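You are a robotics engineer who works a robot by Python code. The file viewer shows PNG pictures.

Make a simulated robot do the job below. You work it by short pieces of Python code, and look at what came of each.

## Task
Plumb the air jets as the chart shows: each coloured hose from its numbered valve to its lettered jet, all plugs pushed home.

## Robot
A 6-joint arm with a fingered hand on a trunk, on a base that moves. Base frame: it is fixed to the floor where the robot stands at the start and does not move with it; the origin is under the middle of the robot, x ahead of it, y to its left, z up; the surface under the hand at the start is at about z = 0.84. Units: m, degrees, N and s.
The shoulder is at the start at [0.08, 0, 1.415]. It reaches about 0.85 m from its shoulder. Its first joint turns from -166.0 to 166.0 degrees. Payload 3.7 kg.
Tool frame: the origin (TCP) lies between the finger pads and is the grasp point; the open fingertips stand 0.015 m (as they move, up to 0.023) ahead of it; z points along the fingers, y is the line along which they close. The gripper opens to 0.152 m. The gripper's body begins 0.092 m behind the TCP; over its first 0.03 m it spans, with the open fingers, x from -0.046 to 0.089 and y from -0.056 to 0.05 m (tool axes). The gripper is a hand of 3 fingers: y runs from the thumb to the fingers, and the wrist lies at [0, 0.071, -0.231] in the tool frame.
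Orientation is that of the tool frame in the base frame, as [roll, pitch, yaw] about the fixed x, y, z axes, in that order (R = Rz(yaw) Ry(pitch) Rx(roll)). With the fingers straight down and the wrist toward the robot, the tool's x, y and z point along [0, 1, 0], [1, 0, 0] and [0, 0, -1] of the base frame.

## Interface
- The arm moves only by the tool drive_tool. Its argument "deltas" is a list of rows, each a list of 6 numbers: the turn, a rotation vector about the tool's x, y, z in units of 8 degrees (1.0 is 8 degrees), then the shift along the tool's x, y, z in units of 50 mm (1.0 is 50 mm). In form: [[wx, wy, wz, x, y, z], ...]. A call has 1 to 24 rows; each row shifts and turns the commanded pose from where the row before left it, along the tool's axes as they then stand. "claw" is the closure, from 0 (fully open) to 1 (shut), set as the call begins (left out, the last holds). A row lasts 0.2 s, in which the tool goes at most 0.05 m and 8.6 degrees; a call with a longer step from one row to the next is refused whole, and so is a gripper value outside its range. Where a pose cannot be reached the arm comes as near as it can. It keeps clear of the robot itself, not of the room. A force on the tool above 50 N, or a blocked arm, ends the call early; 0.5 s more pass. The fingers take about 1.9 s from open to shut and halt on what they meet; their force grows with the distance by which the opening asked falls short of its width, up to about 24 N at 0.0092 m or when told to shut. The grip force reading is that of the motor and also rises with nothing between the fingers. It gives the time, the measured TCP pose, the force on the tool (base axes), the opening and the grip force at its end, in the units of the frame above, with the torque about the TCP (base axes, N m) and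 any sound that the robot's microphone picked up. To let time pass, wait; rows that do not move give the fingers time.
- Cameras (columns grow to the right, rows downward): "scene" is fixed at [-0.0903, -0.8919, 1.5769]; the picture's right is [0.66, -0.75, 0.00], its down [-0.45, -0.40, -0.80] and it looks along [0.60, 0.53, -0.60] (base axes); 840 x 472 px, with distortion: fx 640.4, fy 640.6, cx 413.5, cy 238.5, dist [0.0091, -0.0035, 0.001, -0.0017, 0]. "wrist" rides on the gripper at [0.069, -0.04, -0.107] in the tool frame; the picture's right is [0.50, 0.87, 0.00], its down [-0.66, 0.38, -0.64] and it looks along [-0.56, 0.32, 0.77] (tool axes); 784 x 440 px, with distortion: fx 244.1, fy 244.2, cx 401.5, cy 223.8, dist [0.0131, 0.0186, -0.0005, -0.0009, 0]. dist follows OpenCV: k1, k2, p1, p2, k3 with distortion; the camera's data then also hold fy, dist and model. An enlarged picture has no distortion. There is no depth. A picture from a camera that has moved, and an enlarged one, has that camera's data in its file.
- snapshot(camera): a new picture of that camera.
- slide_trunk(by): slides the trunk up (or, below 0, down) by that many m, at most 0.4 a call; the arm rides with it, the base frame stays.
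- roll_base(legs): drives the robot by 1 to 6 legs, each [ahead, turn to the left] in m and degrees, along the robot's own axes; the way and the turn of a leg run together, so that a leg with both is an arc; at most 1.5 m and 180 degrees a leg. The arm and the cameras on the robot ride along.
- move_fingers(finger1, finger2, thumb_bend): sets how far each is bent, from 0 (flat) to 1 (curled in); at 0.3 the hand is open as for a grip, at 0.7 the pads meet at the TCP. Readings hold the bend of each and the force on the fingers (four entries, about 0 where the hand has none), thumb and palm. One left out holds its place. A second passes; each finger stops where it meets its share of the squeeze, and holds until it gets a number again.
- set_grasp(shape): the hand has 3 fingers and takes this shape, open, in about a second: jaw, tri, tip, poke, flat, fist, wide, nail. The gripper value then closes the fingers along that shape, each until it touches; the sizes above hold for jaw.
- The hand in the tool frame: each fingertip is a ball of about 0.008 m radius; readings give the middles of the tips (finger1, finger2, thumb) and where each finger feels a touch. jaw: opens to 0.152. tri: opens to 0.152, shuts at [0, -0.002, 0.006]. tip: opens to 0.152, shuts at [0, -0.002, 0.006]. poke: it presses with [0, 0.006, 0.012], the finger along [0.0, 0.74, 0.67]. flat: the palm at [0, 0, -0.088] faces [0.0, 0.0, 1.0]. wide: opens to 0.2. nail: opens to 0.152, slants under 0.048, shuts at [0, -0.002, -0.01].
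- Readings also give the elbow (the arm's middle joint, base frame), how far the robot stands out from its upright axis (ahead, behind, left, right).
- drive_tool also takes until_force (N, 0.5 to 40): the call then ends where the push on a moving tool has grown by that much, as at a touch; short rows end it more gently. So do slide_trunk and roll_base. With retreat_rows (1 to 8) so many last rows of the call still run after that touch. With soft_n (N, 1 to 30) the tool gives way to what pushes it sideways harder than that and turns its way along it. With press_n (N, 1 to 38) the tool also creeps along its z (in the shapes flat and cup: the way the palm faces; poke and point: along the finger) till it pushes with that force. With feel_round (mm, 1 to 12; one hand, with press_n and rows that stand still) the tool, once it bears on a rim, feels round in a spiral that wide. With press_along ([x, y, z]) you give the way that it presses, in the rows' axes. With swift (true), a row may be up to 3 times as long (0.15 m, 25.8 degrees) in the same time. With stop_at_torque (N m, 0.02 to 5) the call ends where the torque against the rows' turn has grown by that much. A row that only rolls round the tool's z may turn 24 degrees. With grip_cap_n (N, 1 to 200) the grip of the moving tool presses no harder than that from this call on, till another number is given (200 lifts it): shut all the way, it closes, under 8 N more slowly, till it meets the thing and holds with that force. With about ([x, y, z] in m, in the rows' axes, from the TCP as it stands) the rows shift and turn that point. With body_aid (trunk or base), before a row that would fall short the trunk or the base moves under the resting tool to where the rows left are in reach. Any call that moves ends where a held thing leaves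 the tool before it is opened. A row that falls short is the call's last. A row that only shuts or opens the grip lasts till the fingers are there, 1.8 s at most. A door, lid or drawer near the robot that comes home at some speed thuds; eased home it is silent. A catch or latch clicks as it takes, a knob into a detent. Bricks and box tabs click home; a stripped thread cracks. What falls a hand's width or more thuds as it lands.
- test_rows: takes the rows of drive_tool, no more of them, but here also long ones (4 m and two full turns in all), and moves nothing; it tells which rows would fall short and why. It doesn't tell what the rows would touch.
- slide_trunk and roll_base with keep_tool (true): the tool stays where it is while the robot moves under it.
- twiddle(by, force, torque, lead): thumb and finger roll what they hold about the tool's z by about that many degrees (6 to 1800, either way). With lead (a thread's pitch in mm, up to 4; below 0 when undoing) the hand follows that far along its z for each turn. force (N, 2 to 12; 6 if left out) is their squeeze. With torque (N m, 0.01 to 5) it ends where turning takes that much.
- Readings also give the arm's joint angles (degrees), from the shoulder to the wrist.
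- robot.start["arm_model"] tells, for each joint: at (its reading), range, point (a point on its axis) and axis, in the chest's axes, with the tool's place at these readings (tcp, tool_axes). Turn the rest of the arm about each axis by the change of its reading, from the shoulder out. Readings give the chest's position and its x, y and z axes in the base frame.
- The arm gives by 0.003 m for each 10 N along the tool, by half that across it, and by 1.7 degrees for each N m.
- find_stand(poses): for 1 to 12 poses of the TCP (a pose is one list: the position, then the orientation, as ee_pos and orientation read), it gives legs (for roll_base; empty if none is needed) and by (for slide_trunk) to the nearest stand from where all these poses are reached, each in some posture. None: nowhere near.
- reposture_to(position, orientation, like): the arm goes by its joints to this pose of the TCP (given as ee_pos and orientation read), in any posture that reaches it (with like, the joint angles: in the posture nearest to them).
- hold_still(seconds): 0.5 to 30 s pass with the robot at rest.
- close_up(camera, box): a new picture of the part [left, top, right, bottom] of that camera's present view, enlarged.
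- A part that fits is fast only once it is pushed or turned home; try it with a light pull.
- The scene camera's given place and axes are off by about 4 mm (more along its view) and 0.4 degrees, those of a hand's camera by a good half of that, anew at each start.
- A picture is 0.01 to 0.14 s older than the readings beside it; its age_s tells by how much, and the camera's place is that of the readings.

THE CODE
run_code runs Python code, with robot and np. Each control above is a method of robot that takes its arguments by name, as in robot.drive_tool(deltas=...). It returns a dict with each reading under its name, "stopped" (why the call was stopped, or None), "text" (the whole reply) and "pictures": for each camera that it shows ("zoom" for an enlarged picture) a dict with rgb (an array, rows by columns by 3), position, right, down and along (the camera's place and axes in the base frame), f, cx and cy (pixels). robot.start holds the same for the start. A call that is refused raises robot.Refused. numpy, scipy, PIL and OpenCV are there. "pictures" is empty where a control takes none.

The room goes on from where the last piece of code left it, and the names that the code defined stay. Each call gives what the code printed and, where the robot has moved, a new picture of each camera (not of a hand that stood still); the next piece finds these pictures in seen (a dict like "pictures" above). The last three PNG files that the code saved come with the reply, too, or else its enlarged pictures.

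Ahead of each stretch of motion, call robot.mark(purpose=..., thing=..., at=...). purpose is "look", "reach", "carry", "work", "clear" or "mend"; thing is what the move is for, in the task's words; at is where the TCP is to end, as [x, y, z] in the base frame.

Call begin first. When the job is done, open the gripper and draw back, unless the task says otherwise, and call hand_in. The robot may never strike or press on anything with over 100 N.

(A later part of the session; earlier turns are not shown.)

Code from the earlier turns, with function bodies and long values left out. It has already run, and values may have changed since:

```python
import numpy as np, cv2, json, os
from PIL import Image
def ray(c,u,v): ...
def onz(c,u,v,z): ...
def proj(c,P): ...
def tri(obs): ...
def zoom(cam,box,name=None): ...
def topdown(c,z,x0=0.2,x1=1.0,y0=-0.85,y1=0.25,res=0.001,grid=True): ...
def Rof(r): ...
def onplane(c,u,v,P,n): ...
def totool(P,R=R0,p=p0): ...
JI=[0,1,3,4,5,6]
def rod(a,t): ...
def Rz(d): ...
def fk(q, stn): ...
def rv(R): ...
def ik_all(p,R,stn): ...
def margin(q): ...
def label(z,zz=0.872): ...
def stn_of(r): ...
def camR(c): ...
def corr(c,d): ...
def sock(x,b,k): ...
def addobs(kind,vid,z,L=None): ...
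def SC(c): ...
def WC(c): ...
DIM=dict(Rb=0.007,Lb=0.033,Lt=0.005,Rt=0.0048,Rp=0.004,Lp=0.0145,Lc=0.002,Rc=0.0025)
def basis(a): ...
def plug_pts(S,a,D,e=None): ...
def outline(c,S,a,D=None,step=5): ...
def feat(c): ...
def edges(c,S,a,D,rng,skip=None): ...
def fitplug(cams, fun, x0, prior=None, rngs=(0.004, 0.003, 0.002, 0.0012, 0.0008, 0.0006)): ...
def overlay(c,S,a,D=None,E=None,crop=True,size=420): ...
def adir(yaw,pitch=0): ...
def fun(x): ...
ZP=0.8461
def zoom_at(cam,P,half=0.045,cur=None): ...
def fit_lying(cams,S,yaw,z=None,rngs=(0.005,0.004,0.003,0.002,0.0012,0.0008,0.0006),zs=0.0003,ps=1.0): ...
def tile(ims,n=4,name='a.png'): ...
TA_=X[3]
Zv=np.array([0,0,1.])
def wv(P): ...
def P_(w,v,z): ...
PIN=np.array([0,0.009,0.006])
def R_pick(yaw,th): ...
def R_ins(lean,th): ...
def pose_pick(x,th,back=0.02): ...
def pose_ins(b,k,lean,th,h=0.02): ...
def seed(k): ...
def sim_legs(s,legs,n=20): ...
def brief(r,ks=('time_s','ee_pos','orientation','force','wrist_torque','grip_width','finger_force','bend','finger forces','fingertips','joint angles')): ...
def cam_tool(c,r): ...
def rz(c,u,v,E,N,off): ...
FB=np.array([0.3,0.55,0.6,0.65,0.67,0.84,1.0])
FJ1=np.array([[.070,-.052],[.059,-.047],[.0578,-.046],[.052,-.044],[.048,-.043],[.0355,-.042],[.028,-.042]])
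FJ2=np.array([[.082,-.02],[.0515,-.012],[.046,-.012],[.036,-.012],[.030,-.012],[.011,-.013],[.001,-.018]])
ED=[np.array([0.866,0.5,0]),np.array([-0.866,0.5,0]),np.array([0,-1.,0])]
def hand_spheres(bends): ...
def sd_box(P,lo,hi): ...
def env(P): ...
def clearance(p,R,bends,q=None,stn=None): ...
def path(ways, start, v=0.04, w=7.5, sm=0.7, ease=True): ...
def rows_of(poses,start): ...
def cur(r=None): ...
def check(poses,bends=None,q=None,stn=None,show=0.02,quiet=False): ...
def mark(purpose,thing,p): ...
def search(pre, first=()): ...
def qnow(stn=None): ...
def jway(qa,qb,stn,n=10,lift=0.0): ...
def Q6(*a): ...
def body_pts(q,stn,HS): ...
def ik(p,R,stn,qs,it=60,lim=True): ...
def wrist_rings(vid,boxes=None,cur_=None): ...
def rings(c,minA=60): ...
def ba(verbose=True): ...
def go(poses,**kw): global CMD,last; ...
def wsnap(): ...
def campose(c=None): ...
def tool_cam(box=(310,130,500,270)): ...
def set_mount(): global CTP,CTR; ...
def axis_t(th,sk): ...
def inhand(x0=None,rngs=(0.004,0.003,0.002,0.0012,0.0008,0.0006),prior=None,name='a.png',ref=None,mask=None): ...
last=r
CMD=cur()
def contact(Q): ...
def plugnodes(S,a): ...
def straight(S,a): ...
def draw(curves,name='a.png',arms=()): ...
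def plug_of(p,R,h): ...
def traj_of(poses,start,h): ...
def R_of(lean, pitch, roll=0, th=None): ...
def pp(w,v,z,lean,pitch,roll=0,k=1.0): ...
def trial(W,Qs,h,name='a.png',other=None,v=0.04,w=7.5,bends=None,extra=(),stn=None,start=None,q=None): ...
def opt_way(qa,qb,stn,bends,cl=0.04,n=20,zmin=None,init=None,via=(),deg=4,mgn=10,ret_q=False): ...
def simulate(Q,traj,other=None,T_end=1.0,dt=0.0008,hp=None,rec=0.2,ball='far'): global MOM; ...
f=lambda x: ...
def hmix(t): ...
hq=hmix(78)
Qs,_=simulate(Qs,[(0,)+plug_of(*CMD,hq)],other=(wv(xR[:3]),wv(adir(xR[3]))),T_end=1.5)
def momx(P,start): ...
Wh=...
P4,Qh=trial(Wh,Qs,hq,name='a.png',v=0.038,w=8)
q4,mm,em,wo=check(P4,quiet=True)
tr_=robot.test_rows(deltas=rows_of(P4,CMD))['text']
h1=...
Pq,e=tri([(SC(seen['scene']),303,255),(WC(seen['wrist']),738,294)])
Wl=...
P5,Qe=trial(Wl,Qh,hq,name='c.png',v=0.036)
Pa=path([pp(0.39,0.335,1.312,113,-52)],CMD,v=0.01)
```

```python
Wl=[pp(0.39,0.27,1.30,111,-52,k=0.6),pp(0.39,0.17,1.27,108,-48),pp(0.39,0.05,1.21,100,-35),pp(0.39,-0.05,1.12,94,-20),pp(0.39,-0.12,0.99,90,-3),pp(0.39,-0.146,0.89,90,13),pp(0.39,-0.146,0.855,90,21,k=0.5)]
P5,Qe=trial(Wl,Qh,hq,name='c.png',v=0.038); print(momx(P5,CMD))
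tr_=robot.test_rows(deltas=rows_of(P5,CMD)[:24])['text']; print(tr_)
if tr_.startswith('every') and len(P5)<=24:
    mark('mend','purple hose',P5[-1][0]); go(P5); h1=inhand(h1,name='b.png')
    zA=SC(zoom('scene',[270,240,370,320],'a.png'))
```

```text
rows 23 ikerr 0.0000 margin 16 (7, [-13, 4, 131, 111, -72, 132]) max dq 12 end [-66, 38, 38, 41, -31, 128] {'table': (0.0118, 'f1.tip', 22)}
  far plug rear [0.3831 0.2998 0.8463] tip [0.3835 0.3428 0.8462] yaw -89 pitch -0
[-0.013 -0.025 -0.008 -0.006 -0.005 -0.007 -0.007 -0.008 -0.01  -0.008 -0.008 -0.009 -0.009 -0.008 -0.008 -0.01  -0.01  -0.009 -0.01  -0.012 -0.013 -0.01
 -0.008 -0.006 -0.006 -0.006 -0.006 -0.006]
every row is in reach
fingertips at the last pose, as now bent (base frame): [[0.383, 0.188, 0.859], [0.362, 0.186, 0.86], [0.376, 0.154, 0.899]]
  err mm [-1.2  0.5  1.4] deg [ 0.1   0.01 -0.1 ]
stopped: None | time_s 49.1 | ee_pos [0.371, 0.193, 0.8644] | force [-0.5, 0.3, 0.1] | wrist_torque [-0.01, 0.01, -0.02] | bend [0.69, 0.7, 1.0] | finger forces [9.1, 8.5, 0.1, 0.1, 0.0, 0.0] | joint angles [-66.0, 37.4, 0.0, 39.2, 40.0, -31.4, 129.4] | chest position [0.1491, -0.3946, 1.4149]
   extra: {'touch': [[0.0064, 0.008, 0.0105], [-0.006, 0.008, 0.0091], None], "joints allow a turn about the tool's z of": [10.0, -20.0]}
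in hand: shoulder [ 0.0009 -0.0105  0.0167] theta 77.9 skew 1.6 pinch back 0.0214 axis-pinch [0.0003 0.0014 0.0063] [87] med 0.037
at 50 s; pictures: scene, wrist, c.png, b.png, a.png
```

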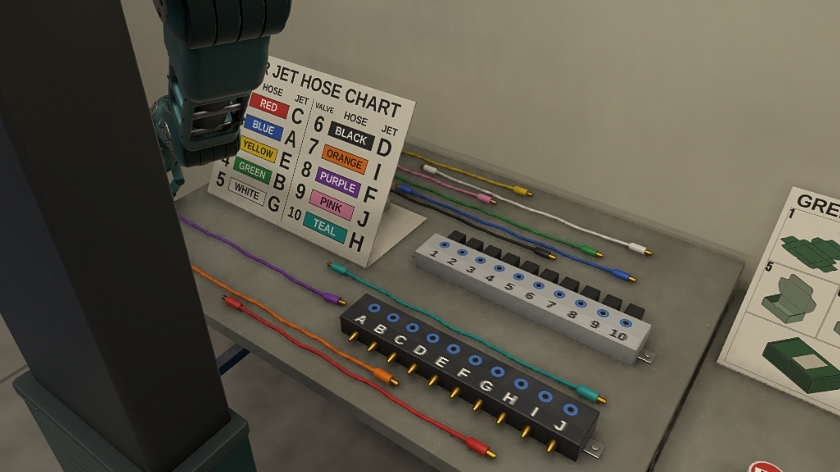

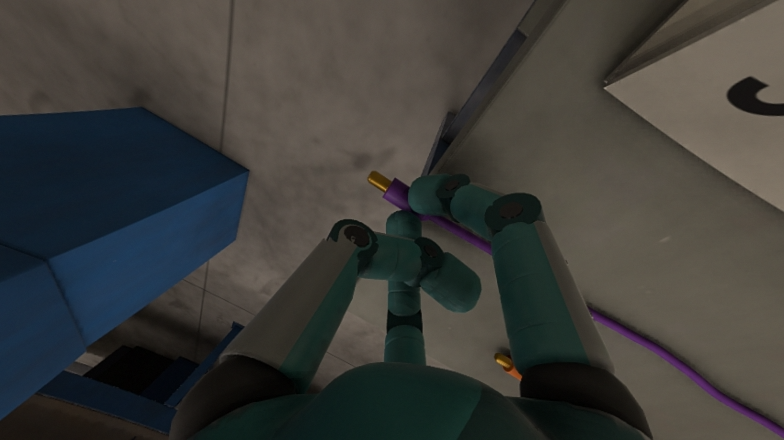

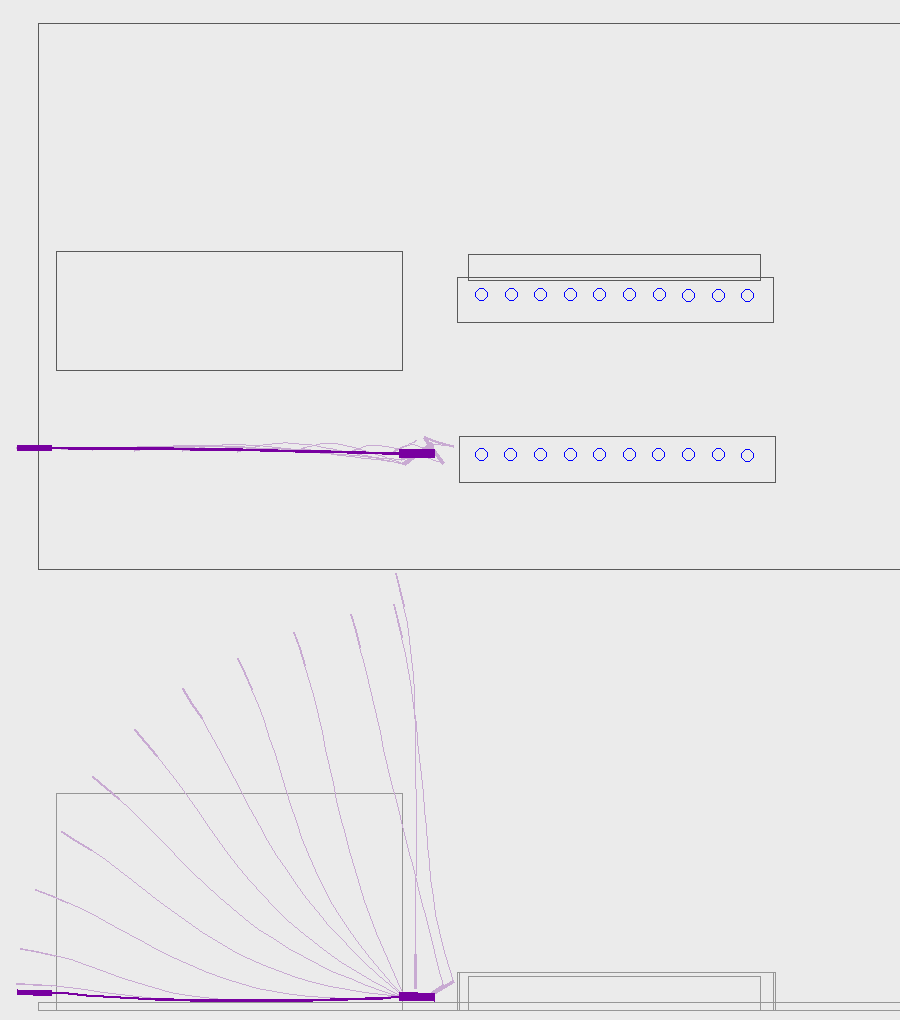

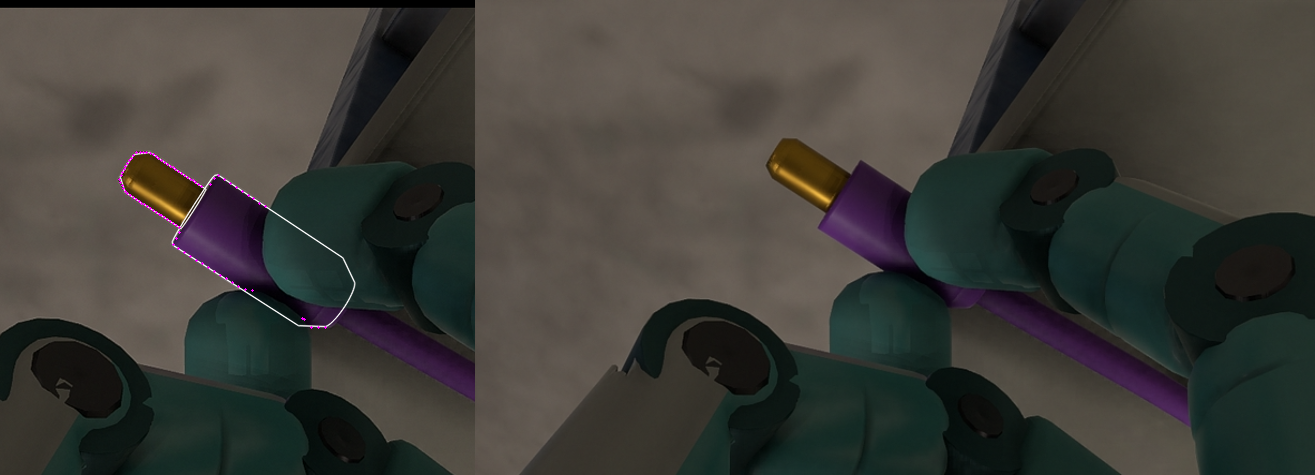

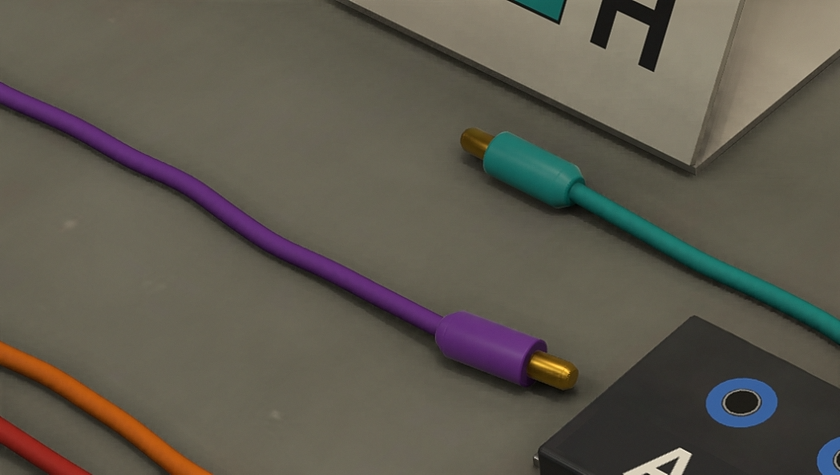

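```python
xR,info,ims=fit_lying([zA],onz(zA,537,364,ZP),np.radians(-72)); print(wv(xR[:3]),np.degrees(xR[3]-TA_),info['med']); tile(ims)
stn=stn_of(last); base0=wv(np.array([stn[0],stn[1],0])); print(base0,stn)
def stand(dw,cz): return (stn[0]+dw*np.cos(np.radians(stn[2])),stn[1]+dw*np.sin(np.radians(stn[2])),stn[2],cz)
def scan(p,R,seed,dws=(-0.25,-0.2,-0.15,-0.1,-0.05,0,0.05,0.1,0.15),czs=(1.28,1.32,1.36,1.40,1.44,1.475),tag=''):
    row=[]
    for dw in dws:
        s=''
        for cz in czs:
            q,e=ik(p,R,stand(dw,cz),seed,it=25,lim=False); m=min(margin(q),q[3]-20)
            s+='.' if e>1e-4 or m<1 else str(min(9,int(m/2)))
        row.append('%+.2f:%s'%(dw,s))
    print(tag,' '.join(row))
for th in (55,62):
    for sk in (0,10):
        x=xR.copy(); x[3]+=np.radians(sk); scan(*pose_pick(x,th),Q6(-40,20,60,-80,-100,-90),tag='R th%d sk%d'%(th,sk))
for nm,b,k,leans in (('F',0,5,(90,135,180,225,270)),('8',1,7,(0,90,135,180,225,270))):
    for lean in leans: scan(*pose_ins(b,k,TA_+np.radians(lean),55,0.05),Q6(30,20,70,0,-100,-30+180-lean),tag='%s lean %3d'%(nm,lean))
```

```text
[0.385  0.3237 0.8461] -82.33664664054055 0.07050450258193408
[0.1078 0.4078 0.    ] (0.1491, -0.3946, np.float64(5.387912629805605), 1.4149)
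R th55 sk0 -0.25:.1.... -0.20:...... -0.15:...... -0.10:...... -0.05:...... +0.00:...... +0.05:...... +0.10:...... +0.15:......
R th55 sk10 -0.25:245... -0.20:.124.. -0.15:...13. -0.10:.....3 -0.05:...... +0.00:...... +0.05:...... +0.10:...... +0.15:......
R th62 sk0 -0.25:.14... -0.20:...3.. -0.15:....2. -0.10:.....2 -0.05:...... +0.00:...... +0.05:...... +0.10:...... +0.15:......
R th62 sk10 -0.25:2466.. -0.20:.1358. -0.15:...247 -0.10:....13 -0.05:.....0 +0.00:...... +0.05:...... +0.10:...... +0.15:......
F lean  90 -0.25:.04899 -0.20:..2699 -0.15:...489 -0.10:...379 -0.05:...379 +0.00:...489 +0.05:..1699 +0.10:..1599 +0.15:...489
F lean 135 -0.25:.15999 -0.20:..4999 -0.15:..4999 -0.10:..5999 -0.05:..4899 +0.00:..1699 +0.05:..0599 +0.10:..0499 +0.15:..1599
F lean 180 -0.25:.15999 -0.20:..4899 -0.15:..3899 -0.10:..2799 -0.05:..2699 +0.00:..0599 +0.05:...379 +0.10:...159 +0.15:....37
F lean 225 -0.25:.04899 -0.20:..2699 -0.15:...489 -0.10:...269 -0.05:...048 +0.00:....37 +0.05:....26 +0.10:....15 +0.15:....04
F lean 270 -0.25:37.... -0.20:.159.. -0.15:..1593 -0.10:...279 -0.05:....48 +0.00:....36 +0.05:....15 +0.10:....04 +0.15:......
8 lean   0 -0.25:...... -0.20:...... -0.15:...... -0.10:...... -0.05:...... +0.00:...... +0.05:16.... +0.10:..39.. +0.15:...497
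8 lean  90 -0.25:...... -0.20:...... -0.15:892... -0.10:26995. -0.05:.26999 +0.00:..3799 +0.05:..2699 +0.10:..1599 +0.15:..1599
8 lean 135 -0.25:993... -0.20:79996. -0.15:379999 -0.10:148999 -0.05:.27999 +0.00:.15999 +0.05:.05999 +0.10:.05999 +0.15:.06999
8 lean 180 -0.25:994... -0.20:79995. -0.15:479999 -0.10:148999 -0.05:.26999 +0.00:.04899 +0.05:..3799 +0.10:..2699 +0.15:..0599
8 lean 225 -0.25:...... -0.20:...... -0.15:93.... -0.10:4794.. -0.05:.3799. +0.00:.04899 +0.05:..1599 +0.10:...389 +0.15:...269
8 lean 270 -0.25:...... -0.20:...... -0.15:...... -0.10:...... -0.05:...... +0.00:40.... +0.05:.27... +0.10:..274. +0.15:...496
at 50 s; pictures: a.png
```

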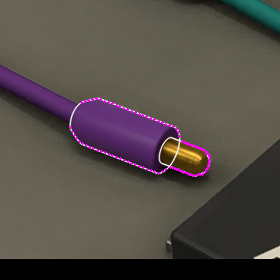

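```python
for dw in (-0.16,-0.18,-0.2):
    for th,sk in ((58,8),(58,12),(60,10)):
        x=xR.copy(); x[3]+=np.radians(sk); q,e=ik(*pose_pick(x,th),stand(dw,1.415),Q6(-40,20,60,-80,-100,-90),lim=False); print(dw,th,sk,np.round(q[JI]),'%.4f'%e)
p,R=CMD
mark('clear','purple hose',p+P_(0,0.05,0.10))
r=robot.move_fingers(finger1=0.635,finger2=0.635); last=r; brief(r)
Pu=path([(p+P_(0,0.003,0.03),R,0.6),(p+P_(0.02,0.07,0.11),R)],CMD); check(Pu); go(Pu)
mark('reach','purple hose plug',pose_pick(xR,58)[0])
r=robot.roll_base(legs=[[-0.18,0]]); last=r; brief(r); CMD=cur(); print(stn_of(last))
```

```text
-0.16 58 8 [ -43.   23.   53.  -65. -110.  -67.] 0.0000
-0.16 58 12 [ -43.   20.   58.  -66. -107.  -70.] 0.0000
-0.16 60 10 [ -42.   20.   59.  -65. -108.  -71.] 0.0000
-0.18 58 8 [ -41.   26.   47.  -65. -107.  -65.] 0.0000
-0.18 58 12 [ -41.   23.   52.  -67. -105.  -69.] 0.0000
-0.18 60 10 [ -40.   24.   53.  -65. -105.  -69.] 0.0000
-0.2 58 8 [ -39.   31.   38.  -64. -104.  -63.] 0.0000
-0.2 58 12 [ -40.   27.   46.  -67. -102.  -67.] 0.0000
-0.2 60 10 [ -39.   28.   46.  -65. -103.  -67.] 0.0000
stopped: None | time_s 50.7 | ee_pos [0.3709, 0.1926, 0.8647] | orientation [-165.9, 0.0, 5.8] | force [0.1, -0.2, 0.7] | wrist_torque [-0.01, -0.04, 0.0] | grip_width 0.0384 | finger_force 0.0 | bend [0.63, 0.63, 1.0] | finger forces [0.0, 0.1, 0.1, 0.0, 0.1, 0.0] | fingertips [[0.0181, 0.0106, 0.0068], [-0.0191, 0.0108, 0.0055], [-0.0005, 0.0302, -0.0409]] | joint angles [-66.0, 37.2, 0.0, 39.4, 39.9, -31.5, 129.5]
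   extra: {'mean force': [0.17, 0.3, 0.06]}
rows 6 ikerr 0.0000 margin 24 (5, [-59, 24, 87, 28, -64, 148]) max dq 11 end [-59, 24, 87, 28, -64, 148] {'table': (0.0176, 'f1.tip', 0)}
  err mm [-1.8 -1.5  0.3] deg [ 0.2   0.02 -0.1 ]
stopped: None | time_s 52.4 | ee_pos [0.3975, 0.1235, 0.9733] | force [0.6, -0.5, -0.5] | wrist_torque [0.0, -0.01, -0.01] | bend [0.63, 0.63, 1.0] | finger forces [0.0, 0.1, 0.0, 0.0, 0.0, 0.1] | joint angles [-59.7, 23.7, 0.0, 87.5, 27.5, -64.0, 147.9] | chest position [0.1491, -0.3953, 1.4149]
   extra: {"joints allow a turn about the tool's z of": [20.0, -110.0]}
stopped: None | time_s 54.5 | ee_pos [0.2197, 0.1073, 0.9721] | orientation [-165.9, 0.0, 5.8] | force [-0.9, 0.5, 0.0] | wrist_torque [0.01, 0.02, 0.05] | grip_width 0.038 | finger_force 0.2 | bend [0.63, 0.63, 1.0] | finger forces [0.1, 0.0, 0.0, 0.0, 0.0, 0.1] | fingertips [[0.0181, 0.0106, 0.0068], [-0.0191, 0.0108, 0.0055], [-0.0003, 0.029, -0.0397]] | joint angles [-59.8, 23.8, 0.0, 87.3, 27.4, -64.0, 147.9]
(-0.0267, -0.4119, np.float64(5.353685750361506), 1.4152)
at 54 s; pictures: scene, wrist
```

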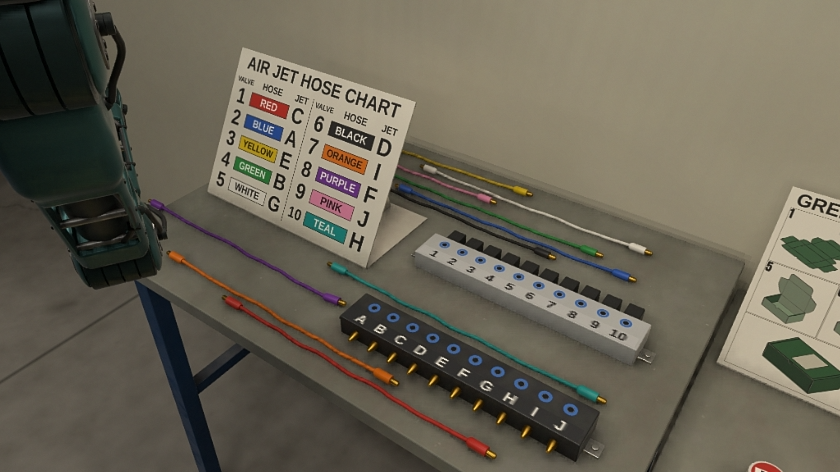

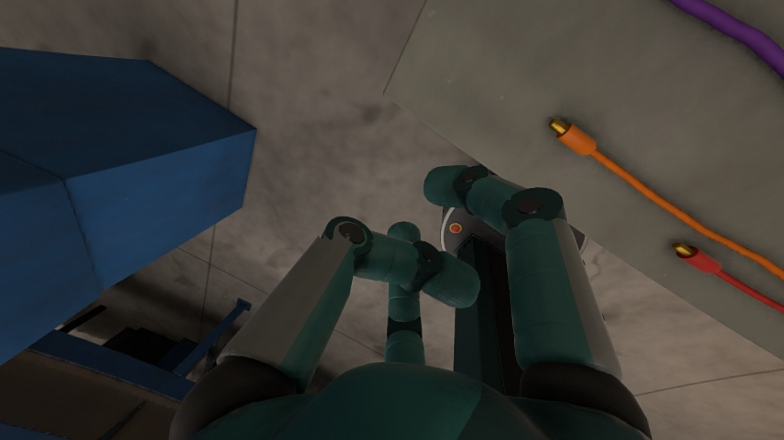

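```python
SEED_R=Q6(-20,20,60,-75,-95,-80); SEED_L=Q6(-20,20,60,75,-80,90)
def plan_pick(x,th,sk,seed,hover=0.022,cl=0.04,zmin=None,via=(),pre=(),top=0.07,back=0.0205):
    stn=stn_of(last); y=np.array(x,float); y[3]+=np.radians(sk); R=R_pick(y[3],th); pk=x[:3]-adir(x[3])*back+[0,0,0.002]-R@PIN
    qb,e=ik(pk+[0,0,top],R,stn,seed); assert e<1e-3,(qb,e)
    qa=qnow() if not pre else ik(pre[-1][0],pre[-1][1],stn,qnow())[0]
    W=list(pre)+opt_way(qa,qb,stn,last['bend'],cl=cl,zmin=zmin,via=via)+[(pk+[0,0,hover],R,0.55)]
    P=path(W,CMD,v=0.048,w=8.2); q,mm,em,wo=check(P,show=0.025); return P,pk,R,(mm>1 and em<1e-3)
def run(P,purpose,thing,at,**kw):
    t=robot.test_rows(deltas=rows_of(P,CMD)[:24])['text']
    if not t.startswith('every'): print(t); raise RuntimeError('short')
    mark(purpose,thing,at); return go(P,**kw)
def measure_lying(x,z=None,name='a.png',scene=True,ref=None):
    cw=zoom_at('wrist',x[:3],0.04); cw['ref']=ref
    xx,info,ims=fit_lying([cw],x[:3],x[3],z=z,zs=0.002,ps=0.5); print('plug',wv(xx[:3]),'yaw %.1f'%np.degrees(xx[3]-TA_),'shift mm',np.round((xx[:3]-x[:3])*1000,1),info['n'],'%.3f'%info['med'])
    Image.fromarray(np.hstack([cv2.resize(ims[0],(443,443)),cw['rgb']])).save(name); return xx
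P,pk,Rk,ok=plan_pick(xR,58,8,SEED_R,cl=0.05)
print(np.round([wv(p) for p,R in P[::3]],3))
if ok:
    run(P,'reach','purple hose plug',pk); xm=measure_lying(xR)
```

```text
rows 32 ikerr 0.0000 margin 2 (28, [-40, 22, 71, -68, -113, -80]) max dq 9 end [-41, 24, 55, -67, -110, -72] {'table': (0.0217, 'f1.tip', 31)}
[[ 0.235 -0.077  0.97 ]
 [ 0.265 -0.041  0.956]
 [ 0.297 -0.     0.933]
 [ 0.333  0.04   0.912]
 [ 0.37   0.076  0.901]
 [ 0.404  0.11   0.9  ]
 [ 0.429  0.146  0.904]
 [ 0.44   0.192  0.91 ]
 [ 0.433  0.244  0.914]
 [ 0.405  0.289  0.922]
 [ 0.384  0.308  0.894]]
  err mm [ 2.8 -1.2  1. ] deg [-0.11 -0.26 -0.06]
stopped: None | time_s 61.8 | ee_pos [0.4159, -0.2678, 0.881] | force [0.0, 0.0, 0.0] | wrist_torque [0.02, 0.01, 0.01] | bend [0.63, 0.63, 1.0] | finger forces [0.0, 0.1, 0.1, 0.0, 0.1, 0.1] | joint angles [-40.7, 24.6, 0.0, 54.9, -66.8, -109.4, -71.3] | chest position [-0.0262, -0.4117, 1.4152]
   extra: {"joints allow a turn about the tool's z of": [10.0, -90.0]}
plug [0.3838 0.3273 0.846 ] yaw -76.7 shift mm [-0.9 -3.8 -0.1] [65] 0.140
at 62 s; pictures: scene, wrist, a.png
```

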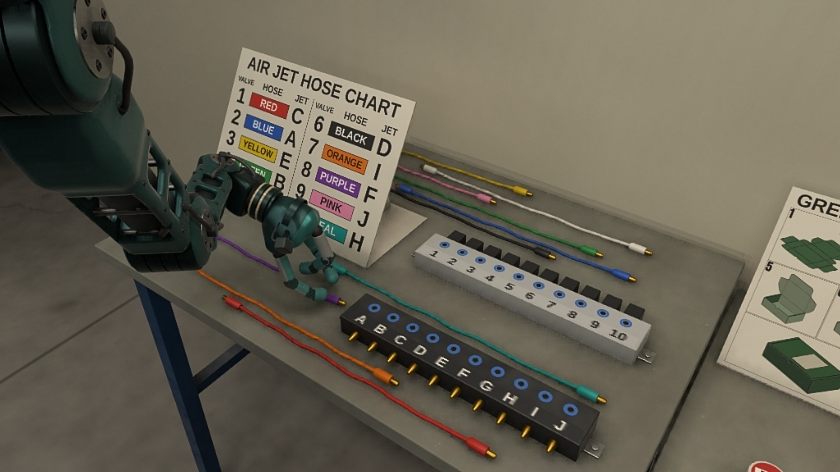

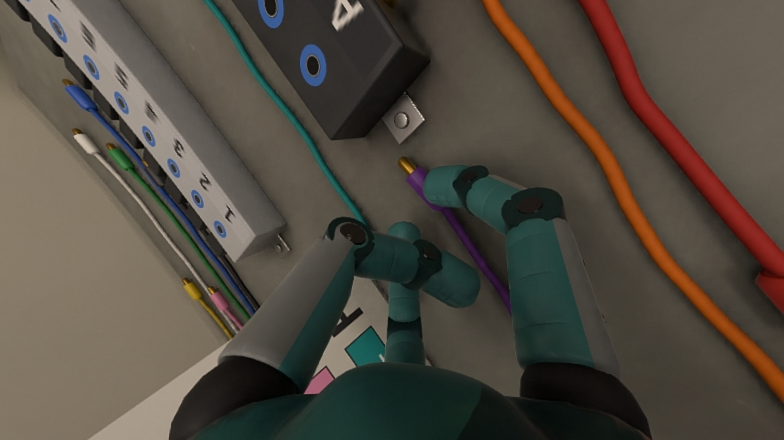

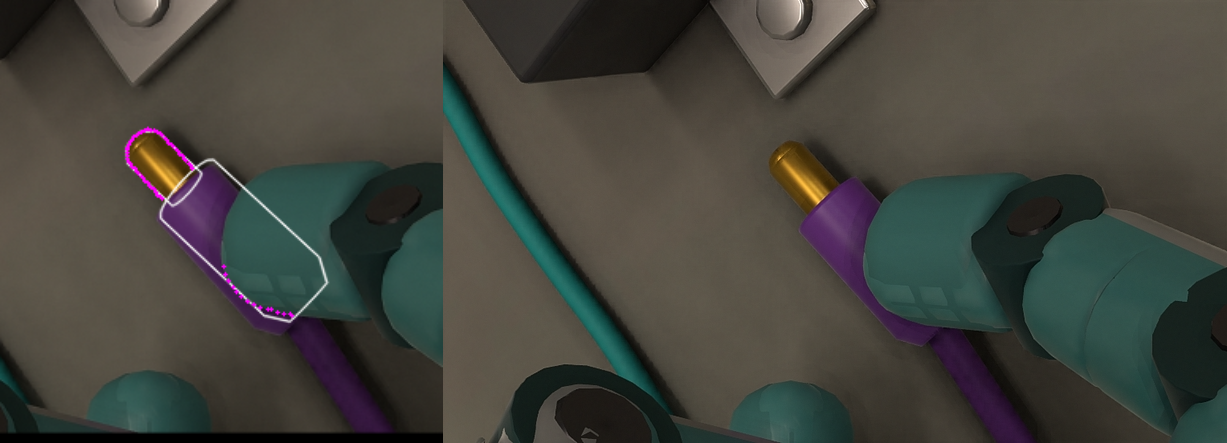

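```python
def hand_mask(ct,fingers=(0,2),grow=0.0):
    m=np.zeros(ct['rgb'].shape[:2],np.uint8)
    for i in fingers:
        b=last['bend'][i]; P=[np.array([0.035,-0.097])]+[np.array([np.interp(b,FB,T[:,0]),np.interp(b,FB,T[:,1])]) for T in (FJ1,FJ2)]
        P=[ED[i]*q[0]+[0,0,q[1]] for q in P]; tip=np.array(last['fingertips'][i]); d=(tip-P[2])/np.linalg.norm(tip-P[2]); P.append(tip-0.0012*d); rad=[0.0135,0.0145,0.0135,0.0105]
        for j in range(3):
            for t in np.linspace(0,1,10):
                q=P[j]*(1-t)+P[j+1]*t; z=(q-ct['position'])@ct['along']
                if z>0.03:
                    u,v=proj(ct,q)[0]; cv2.circle(m,(int(u),int(v)),int((rad[j]*(1-t)+rad[j+1]*t+grow)*ct['f']/z),1,-1)
    return m
def as_tool(c):
    o={k:v for k,v in c.items() if k!='_F'}; o['position']=CTP.copy(); o['right'],o['down'],o['along']=CTR[:,0],CTR[:,1],CTR[:,2]; return o
def set_ref(c,S,a):
    F=feat(c); H=outline(c,S,a)[3]; m=np.zeros(F.shape[:2],np.uint8); cv2.fillConvexPoly(m,H[0].astype(np.int32),1); cv2.fillConvexPoly(m,H[1].astype(np.int32),0)
    if c.get('mask') is not None: m[c['mask']>0]=0
    m2=cv2.erode(m,np.ones((7,7),np.uint8)); m=m2 if m2.sum()>50 else m
    c['ref']=np.median(F[m>0],0)
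def measure_lying(x,z=None,name='a.png',ys=4.0):
    cw=zoom_at('wrist',x[:3],0.04); cw['mask']=hand_mask(as_tool(cw)); z=ZP if z is None else z; xx=np.array(x,float)
    f=lambda y:(y[:3],adir(y[3],y[4]),DIM); pr=lambda y:np.array([(y[2]-z)/0.0004,(y[4]-x[4])/np.radians(0.2),(y[3]-x[3])/np.radians(ys)*3])
    for rngs in ((0.005,0.004),(0.003,0.002,0.0012,0.0008,0.0006)):
        set_ref(cw,xx[:3],adir(xx[3],xx[4])); xx,info=fitplug([cw],f,xx,prior=pr,rngs=rngs)
    print('plug',wv(xx[:3]),'yaw %.1f'%np.degrees(xx[3]-TA_),'shift mm',np.round((xx[:3]-x[:3])*1000,1),info['n'],'%.3f'%info['med'])
    im=cw['rgb'].copy(); cv2.drawContours(im,cv2.findContours(cw['mask'],cv2.RETR_LIST,cv2.CHAIN_APPROX_NONE)[0],-1,(255,255,0),1)
    Image.fromarray(np.hstack([overlay(cw,*f(xx),E=info['E'][0],size=443),im])).save(name); return xx
print(wrist_rings(3)); X=ba(); set_mount()
xm=measure_lying(xR)
```

```text
[(0, 0), (1, 0), (1, 1), (1, 2), (1, 3), (1, 4), (1, 5), (1, 6)]
blocks [ 0.4382 -0.5266  0.8772  0.1018  0.6368 -0.5062  0.877   0.102   0.037 ] 
 sd [0.001  0.001  0.0018 0.0018 0.0013 0.0011 0.0018 0.0018 0.0001]
scene [0.0007 0.0036 0.0035] [-0.2007  0.2285 -0.1018]
wrist [-0.001   0.     -0.0016] [0.0283 0.0364 0.1766] sd [0.0006 0.0007 0.0018]
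rms 0.30172639553651004 views [[-0.9, 0.1, 0.1], [0.2, 0.3, 0.1], [0.3, -0.4, -0.9], [0.0, -0.0, 0.5]]
plug [0.3844 0.3267 0.8462] yaw -82.1 shift mm [-0.3 -3.1  0.1] [79] 0.033
at 62 s; pictures: a.png
```

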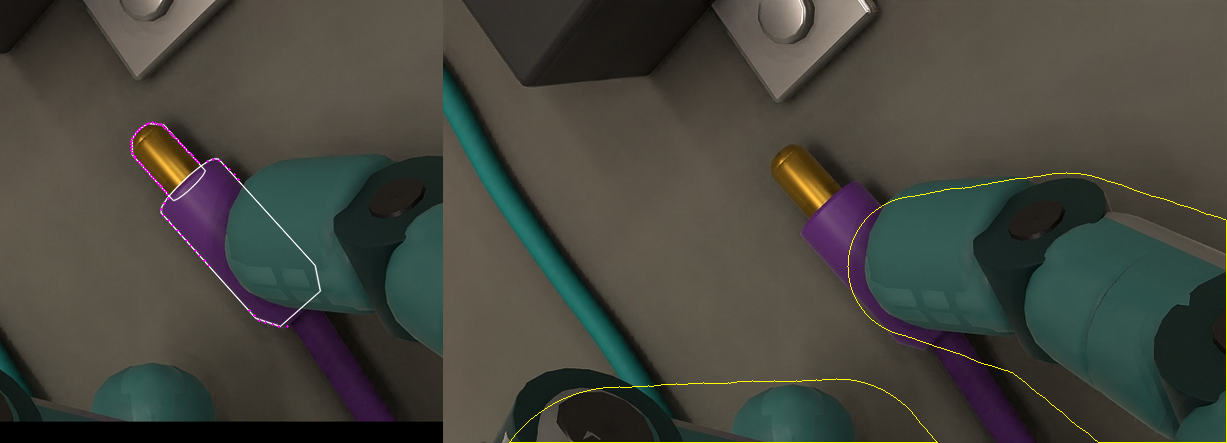

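```python
ZP=0.8466
def hand_mask(ct,fingers=(0,2),grow=0.0):
    m=np.zeros(ct['rgb'].shape[:2],np.uint8)
    for i in fingers:
        b=last['bend'][i]; P=[np.array([0.035,-0.097])]+[np.array([np.interp(b,FB,T[:,0]),np.interp(b,FB,T[:,1])]) for T in (FJ1,FJ2)]
        P=[ED[i]*q[0]+[0,0,q[1]] for q in P]; tip=np.array(last['fingertips'][i]); d=(tip-P[2])/np.linalg.norm(tip-P[2]); P.append(tip-0.002*d+ED[i]*0.001+[0,0,0.001]); rad=[0.0135,0.014,0.012,0.0102]
        for j in range(3):
            for t in np.linspace(0,1,10):
                q=P[j]*(1-t)+P[j+1]*t; z=(q-ct['position'])@ct['along']
                if z>0.03:
                    u,v=proj(ct,q)[0]; cv2.circle(m,(int(u),int(v)),int((rad[j]*(1-t)+rad[j+1]*t+grow)*ct['f']/z),1,-1)
    return m
def inhand(x0=None,th=55,name='a.png',pinched=True,rngs=((0.004,0.003),(0.002,0.0012,0.0008,0.0006))):
    ct,cwld=tool_cam(); ct['mask']=hand_mask(ct)
    x=np.r_[PIN+axis_t(th,0)*0.02+[0.0005,0.001,0.002],th,0] if x0 is None else np.array(x0)
    f=lambda x:(x[:3],axis_t(x[3],x[4]),DIM); xm_=0.5*(last['fingertips'][0][0]+last['fingertips'][1][0])
    def pr(x):
        a=axis_t(x[3],x[4]); c=x[:3]-a*((x[:3]-PIN)@a); return np.array([(c[0]-0.0006)/(0.00015 if pinched else 0.01)])
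    for rg in rngs:
        set_ref(ct,*f(x)[:2]); x,info=fitplug([ct],f,x,prior=pr,rngs=rg)
    im=overlay(ct,*f(x),E=info['E'][0],size=443); Image.fromarray(np.hstack([im,ct['rgb']])).save(name)
    a=axis_t(x[3],x[4]); s=(x[:3]-PIN)@a; o=x[:3]-a*s-PIN; print('in hand: shoulder',x[:3],'theta %.1f skew %.1f'%tuple(x[3:]),'pinch back %.4f'%s,'x %.4f out %.4f'%(o[0],o[1]*np.cos(np.radians(x[3]))+o[2]*np.sin(np.radians(x[3]))),info['n'],'med %.3f'%info['med'])
    return x
def descend_pinch(xm,Rk,thing,back=0.0205,force=4.0,close=True):
    global last,CMD
    pc,Rc=campose(); pk=xm[:3]-adir(xm[3])*back+[0,0,0.002]-Rc@(PIN+[0.0006,0,0]); d=pk-pc; print('delta mm',np.round(d*1000,1)); p,R=CMD
    dz=d[2]+0.0035; hs=[]; z=0
    while z>dz-0.0065:
        z-=float(np.clip((z-dz-0.001)*0.6,0.0015,0.005)); hs.append(z)
    P=[(p+np.r_[d[:2]*min(1,(i+1)/2),z],R) for i,z in enumerate(hs)]
    mark('reach',thing,pk); r=go(P,until_force=force)
    if close: pinch()
def pinch():
    global last,CMD
    for i in range(3):
        r=robot.move_fingers(finger1=0.9,finger2=0.9); last=r; brief(r,('time_s','ee_pos','force','bend','finger forces','fingertips'))
        if min(r['finger forces'][:2])>8: break
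    CMD=cur()
descend_pinch(xm,Rk,'purple hose plug')
h=inhand(th=58)
```

```text
delta mm [ -1.7  -1.7 -23.8]
  err mm [1.6 0.4 8.7] deg [ 0.05 -0.41 -0.06]
stopped: stopped in row 9: the force on the tool changed by as much as was asked; the commanded pose now lies on the row's line, as far along as the tool got | time_s 64.2 | ee_pos [0.4129, -0.2679, 0.8606] | force [0.2, 0.2, 4.0] | wrist_torque [0.02, 0.06, -0.01] | bend [0.63, 0.63, 1.0] | finger forces [2.5, 1.5, 0.0, 0.1, 0.0, 0.0] | joint angles [-40.8, 25.9, 0.0, 48.1, -65.0, -107.2, -65.9] | chest position [-0.027, -0.412, 1.4152]
   extra: {'touch': [[0.015, 0.0139, 0.0161], [-0.0156, 0.0149, 0.0177], None], "joints allow a turn about the tool's z of": [20.0, -90.0], 'stopped in row 9': "the force on the tool changed by as much as was asked; the commanded pose now lies on the row's line, as far along as the tool got"}
stopped: None | time_s 65.3 | ee_pos [0.4122, -0.2688, 0.8601] | force [-0.3, -0.4, 0.3] | bend [0.67, 0.68, 1.0] | finger forces [4.0, 4.0, 0.0, 0.0, 0.1, 0.0] | fingertips [[0.0133, 0.0071, 0.0055], [-0.0122, 0.0077, 0.0039], [0.0002, 0.0295, -0.0431]]
   extra: {'mean force': [0.13, 0.3, 0.71], 'touch': [[0.0066, 0.0074, 0.0076], [-0.0054, 0.0081, 0.0075], None]}
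stopped: None | time_s 66.3 | ee_pos [0.4122, -0.2688, 0.8602] | force [0.2, 1.4, 0.2] | bend [0.68, 0.69, 1.0] | finger forces [8.0, 8.5, 0.1, 0.1, 0.1, 0.1] | fingertips [[0.0115, 0.0075, 0.0037], [-0.0108, 0.0063, 0.0038], [0.0002, 0.0295, -0.0431]]
   extra: {'mean force': [0.19, 0.02, 0.1], 'touch': [[0.0066, 0.0082, 0.0073], [-0.0059, 0.0084, 0.0073], None]}
stopped: None | time_s 67.3 | ee_pos [0.4121, -0.2688, 0.8601] | force [-1.1, -0.1, -0.2] | bend [0.68, 0.69, 1.0] | finger forces [9.1, 9.4, 0.0, 0.0, 0.0, 0.0] | fingertips [[0.0115, 0.0075, 0.0037], [-0.0108, 0.0063, 0.0038], [0.0002, 0.0295, -0.0431]]
   extra: {'mean force': [0.04, 0.06, 0.14], 'touch': [[0.0058, 0.0079, 0.0071], [-0.0057, 0.0082, 0.0052], None]}
in hand: shoulder [ 0.0019 -0.008   0.0194] theta 60.5 skew 3.4 pinch back 0.0215 x 0.0006 out 0.0033 [86] med 0.094
at 67 s; pictures: scene, wrist, a.png
```

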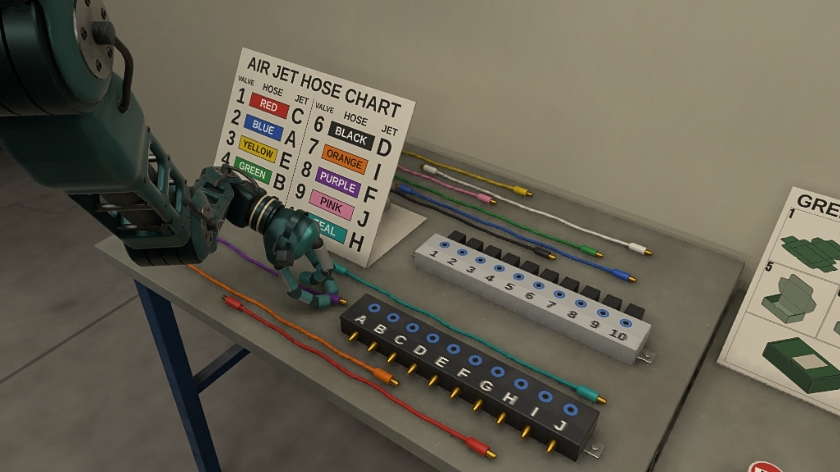

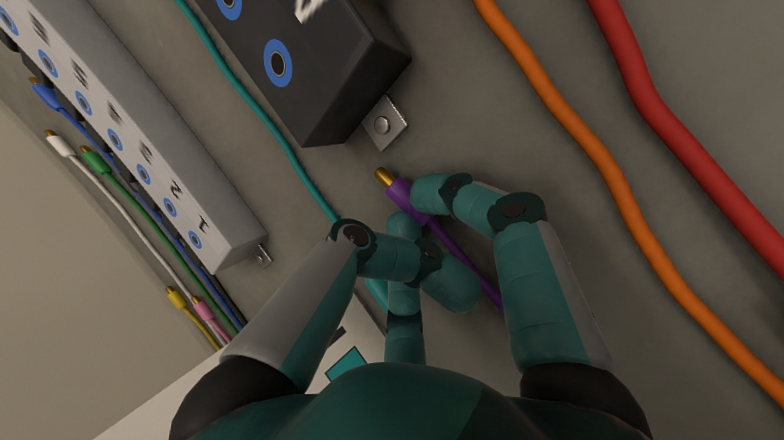

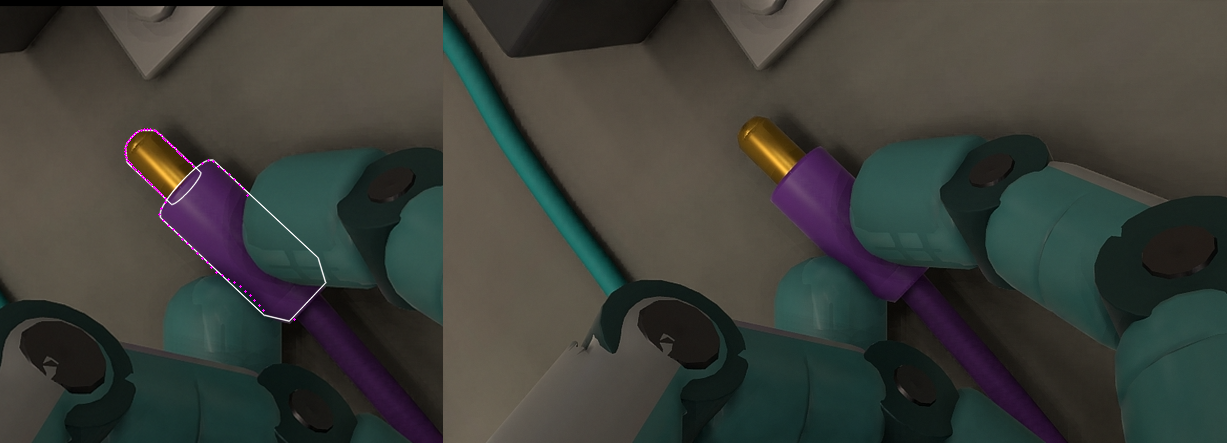

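```python
def R_plugdown(h,lean):
    a=axis_t(h[3],h[4]); hz=np.array([0,0,-1.]); hz=hz-a*(hz@a); hz/=np.linalg.norm(hz)     # tool direction toward the hand's side
    A=np.stack([a,hz,np.cross(a,hz)],1); hw=adir(TA_+np.radians(lean)); B=np.stack([-Zv,hw,np.cross(-Zv,hw)],1); return B@A.T
def pose_over(h,b,k,lean,gap):
    R=R_plugdown(h,lean); return sock(X,b,k)+[0,0,gap+DIM['Lp']]-R@h[:3],R
def plan_carry(h,b,k,lean,seed,pre,gap=0.010,top=0.04,cl=0.03,via=(),zmin=None,v=0.042,w=8.0):
    stn=stn_of(last); p,R=pose_over(h,b,k,lean,gap); qb,e=ik(p+[0,0,top],R,stn,seed); assert e<1e-3,(qb,e)
    qa=qnow()
    for w_ in pre: qa=ik(w_[0],w_[1],stn,qa)[0]
    W=list(pre)+opt_way(qa,qb,stn,last['bend'],cl=cl,via=via,zmin=zmin)+[(p,R,0.5)]
    P=path(W,CMD,v=v,w=w); q,mm,em,wo=check(P,show=0.02); pe,Re=pose_over(h,b,k,lean,-DIM['Lp'])
    print('  seated:',{k_:(round(float(v_[0]),4),v_[1]) for k_,v_ in clearance(pe,Re,last['bend']).items() if v_[0]<0.012})
    return P,pe,(mm>1 and em<1e-3)
p,R=CMD
P,pe,ok=plan_carry(h,0,5,225,Q6(20,20,70,0,-100,-60),[(p+P_(0,0.005,0.03),R,0.6),(p+P_(0,0.05,0.075),R)],zmin=0.94)
Q0=straight(*plug_of(p,R,h)[:1],np.array([0,1.,0])); Qe,rec=simulate(Q0,traj_of(P,CMD,h),ball='held'); draw([(c,(200,170,210),1) for c in rec[::2]]+[(Qe,(120,0,160),3)],'c.png'); print(Qe[-3:])
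if ok:
    run(P,'carry','purple hose plug',pe); h=inhand(h)
    zoom_at('scene',sock(X,0,5)+[0,0,0.02]); 
```

```text
rows 20 ikerr 0.0000 margin 5 (1, [-39, 21, 64, -69, -110, -78]) max dq 11 end [51, 15, 81, 21, -96, -97] {'table': (0.0197, 'f1.tip', 0)}
  seated: {'jets': (0.009, 'f3.0')}
[[0.4019 0.173  0.8463]
 [0.4001 0.1511 0.8463]
 [0.3984 0.1302 0.8462]]
  err mm [ 0.2  0.2 -3.3] deg [0.09 0.12 0.16]
stopped: None | time_s 71.8 | ee_pos [0.4332, -0.5556, 0.9135] | force [-0.2, 0.2, 0.3] | wrist_torque [-0.03, 0.0, -0.02] | bend [0.69, 0.69, 1.0] | finger forces [10.8, 11.2, 0.0, 0.0, 0.0, 0.0] | joint angles [50.8, 15.4, 0.0, 80.6, 20.8, -95.5, -97.0] | chest position [-0.0264, -0.4122, 1.4152]
   extra: {'touch': [[0.006, 0.0079, 0.0089], [-0.0059, 0.0081, 0.01], None], "joints allow a turn about the tool's z of": [40.0, -70.0]}
in hand: shoulder [ 0.0005 -0.0099  0.0166] theta 73.1 skew -0.3 pinch back 0.0212 x 0.0006 out 0.0047 [94] med 0.118
at 72 s; pictures: scene, wrist, c.png, a.png
```

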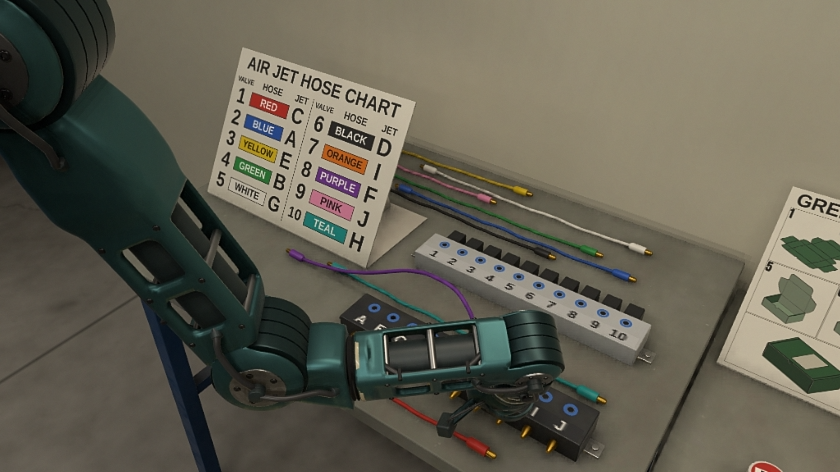

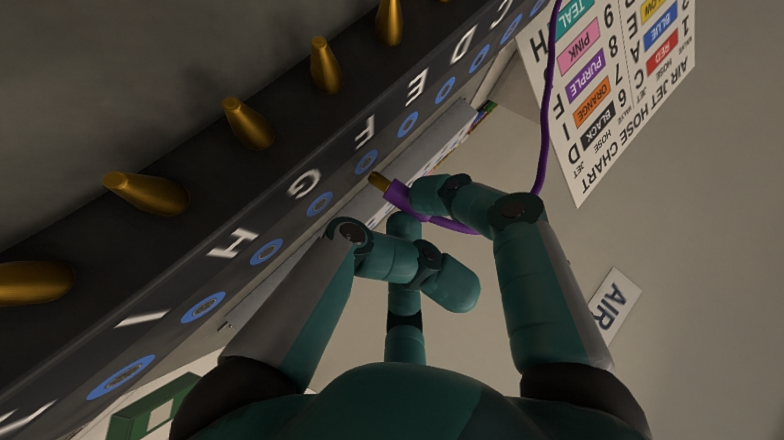

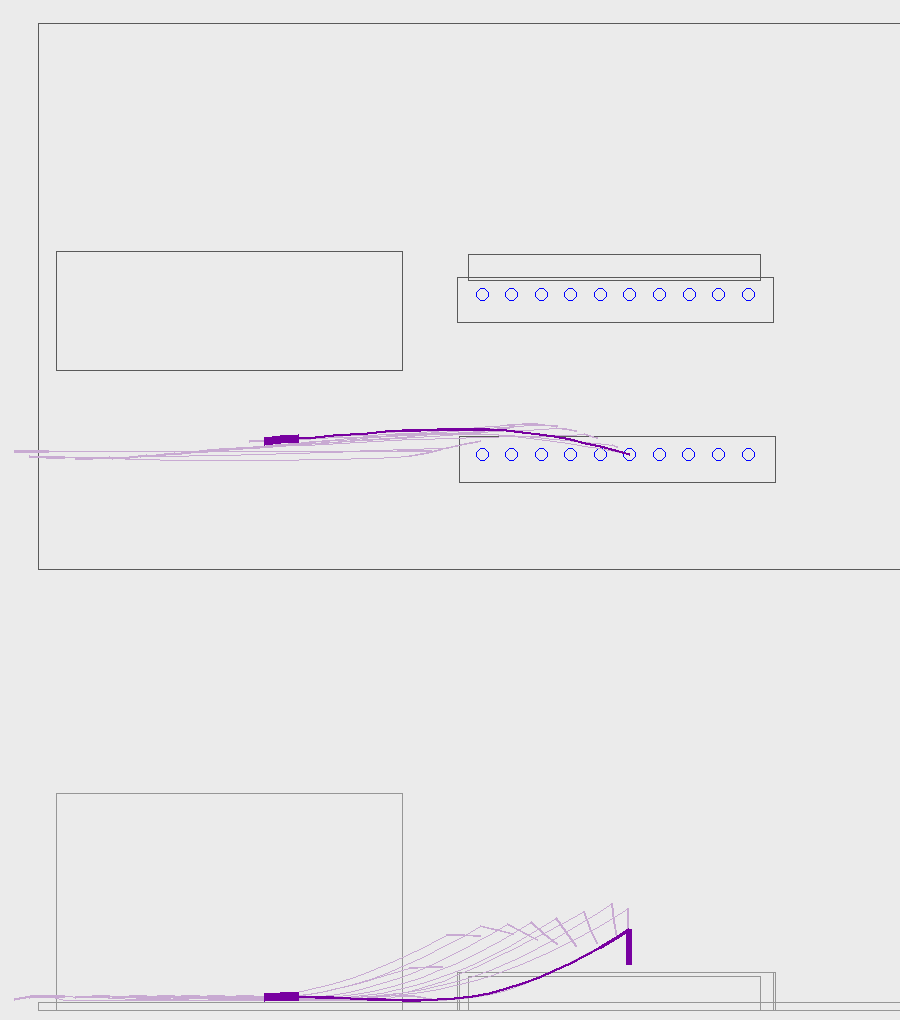

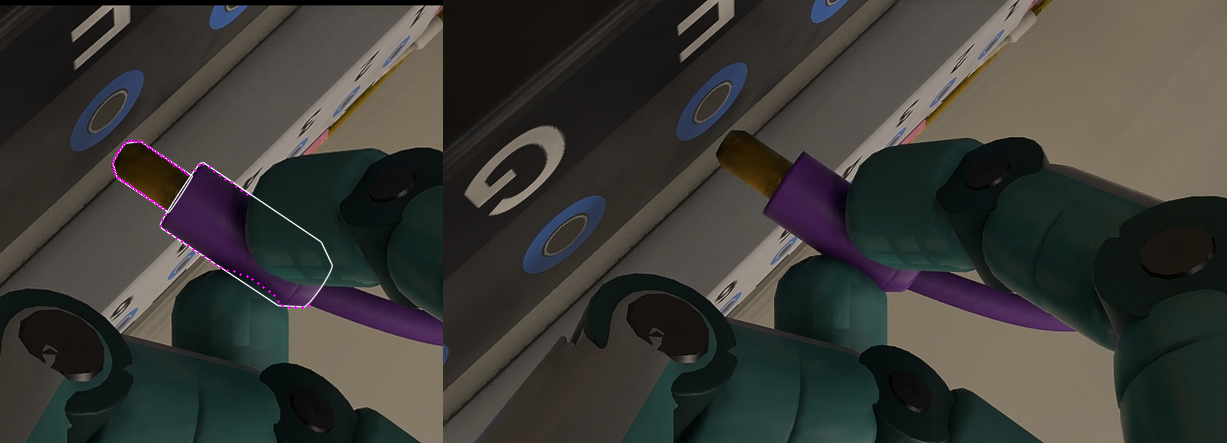

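```python
zoom('scene',[270,225,360,285],'a.png'); zoom('scene',[270,220,510,350],'b.png'); zoom('wrist',[440,0,700,250],'c.png')
for lean in (180,195,210,225):
    pe,Re=pose_over(h,0,5,lean,-DIM['Lp']); q,e=ik(pe,Re,stn_of(last),qnow()); print(lean,np.round(q[JI]),{k_:(round(float(v_[0]),4),v_[1]) for k_,v_ in clearance(pe,Re,last['bend']).items() if v_[0]<0.03})
```

```text
180 [ 48.  -9.  97.  27. -67. -55.] {'table': (0.0254, 'cam'), 'jets': (0.0105, 'f3.1'), 'nozzles': (0.008, 'f3.0')}
195 [ 54.  -1.  89.  32. -77. -74.] {'table': (0.026, 'cam'), 'jets': (0.0091, 'f3.1'), 'nozzles': (0.0073, 'f3.0')}
210 [ 56.   8.  77.  33. -85. -90.] {'table': (0.0269, 'cam'), 'jets': (0.0057, 'f3.1'), 'nozzles': (0.0067, 'f3.0')}
225 [  56.   19.   61.   32.  -88. -104.] {'table': (0.0258, 'cam'), 'jets': (-0.0016, 'f3.0'), 'nozzles': (0.0067, 'f3.0')}
at 72 s; pictures: a.png, b.png, c.png
```

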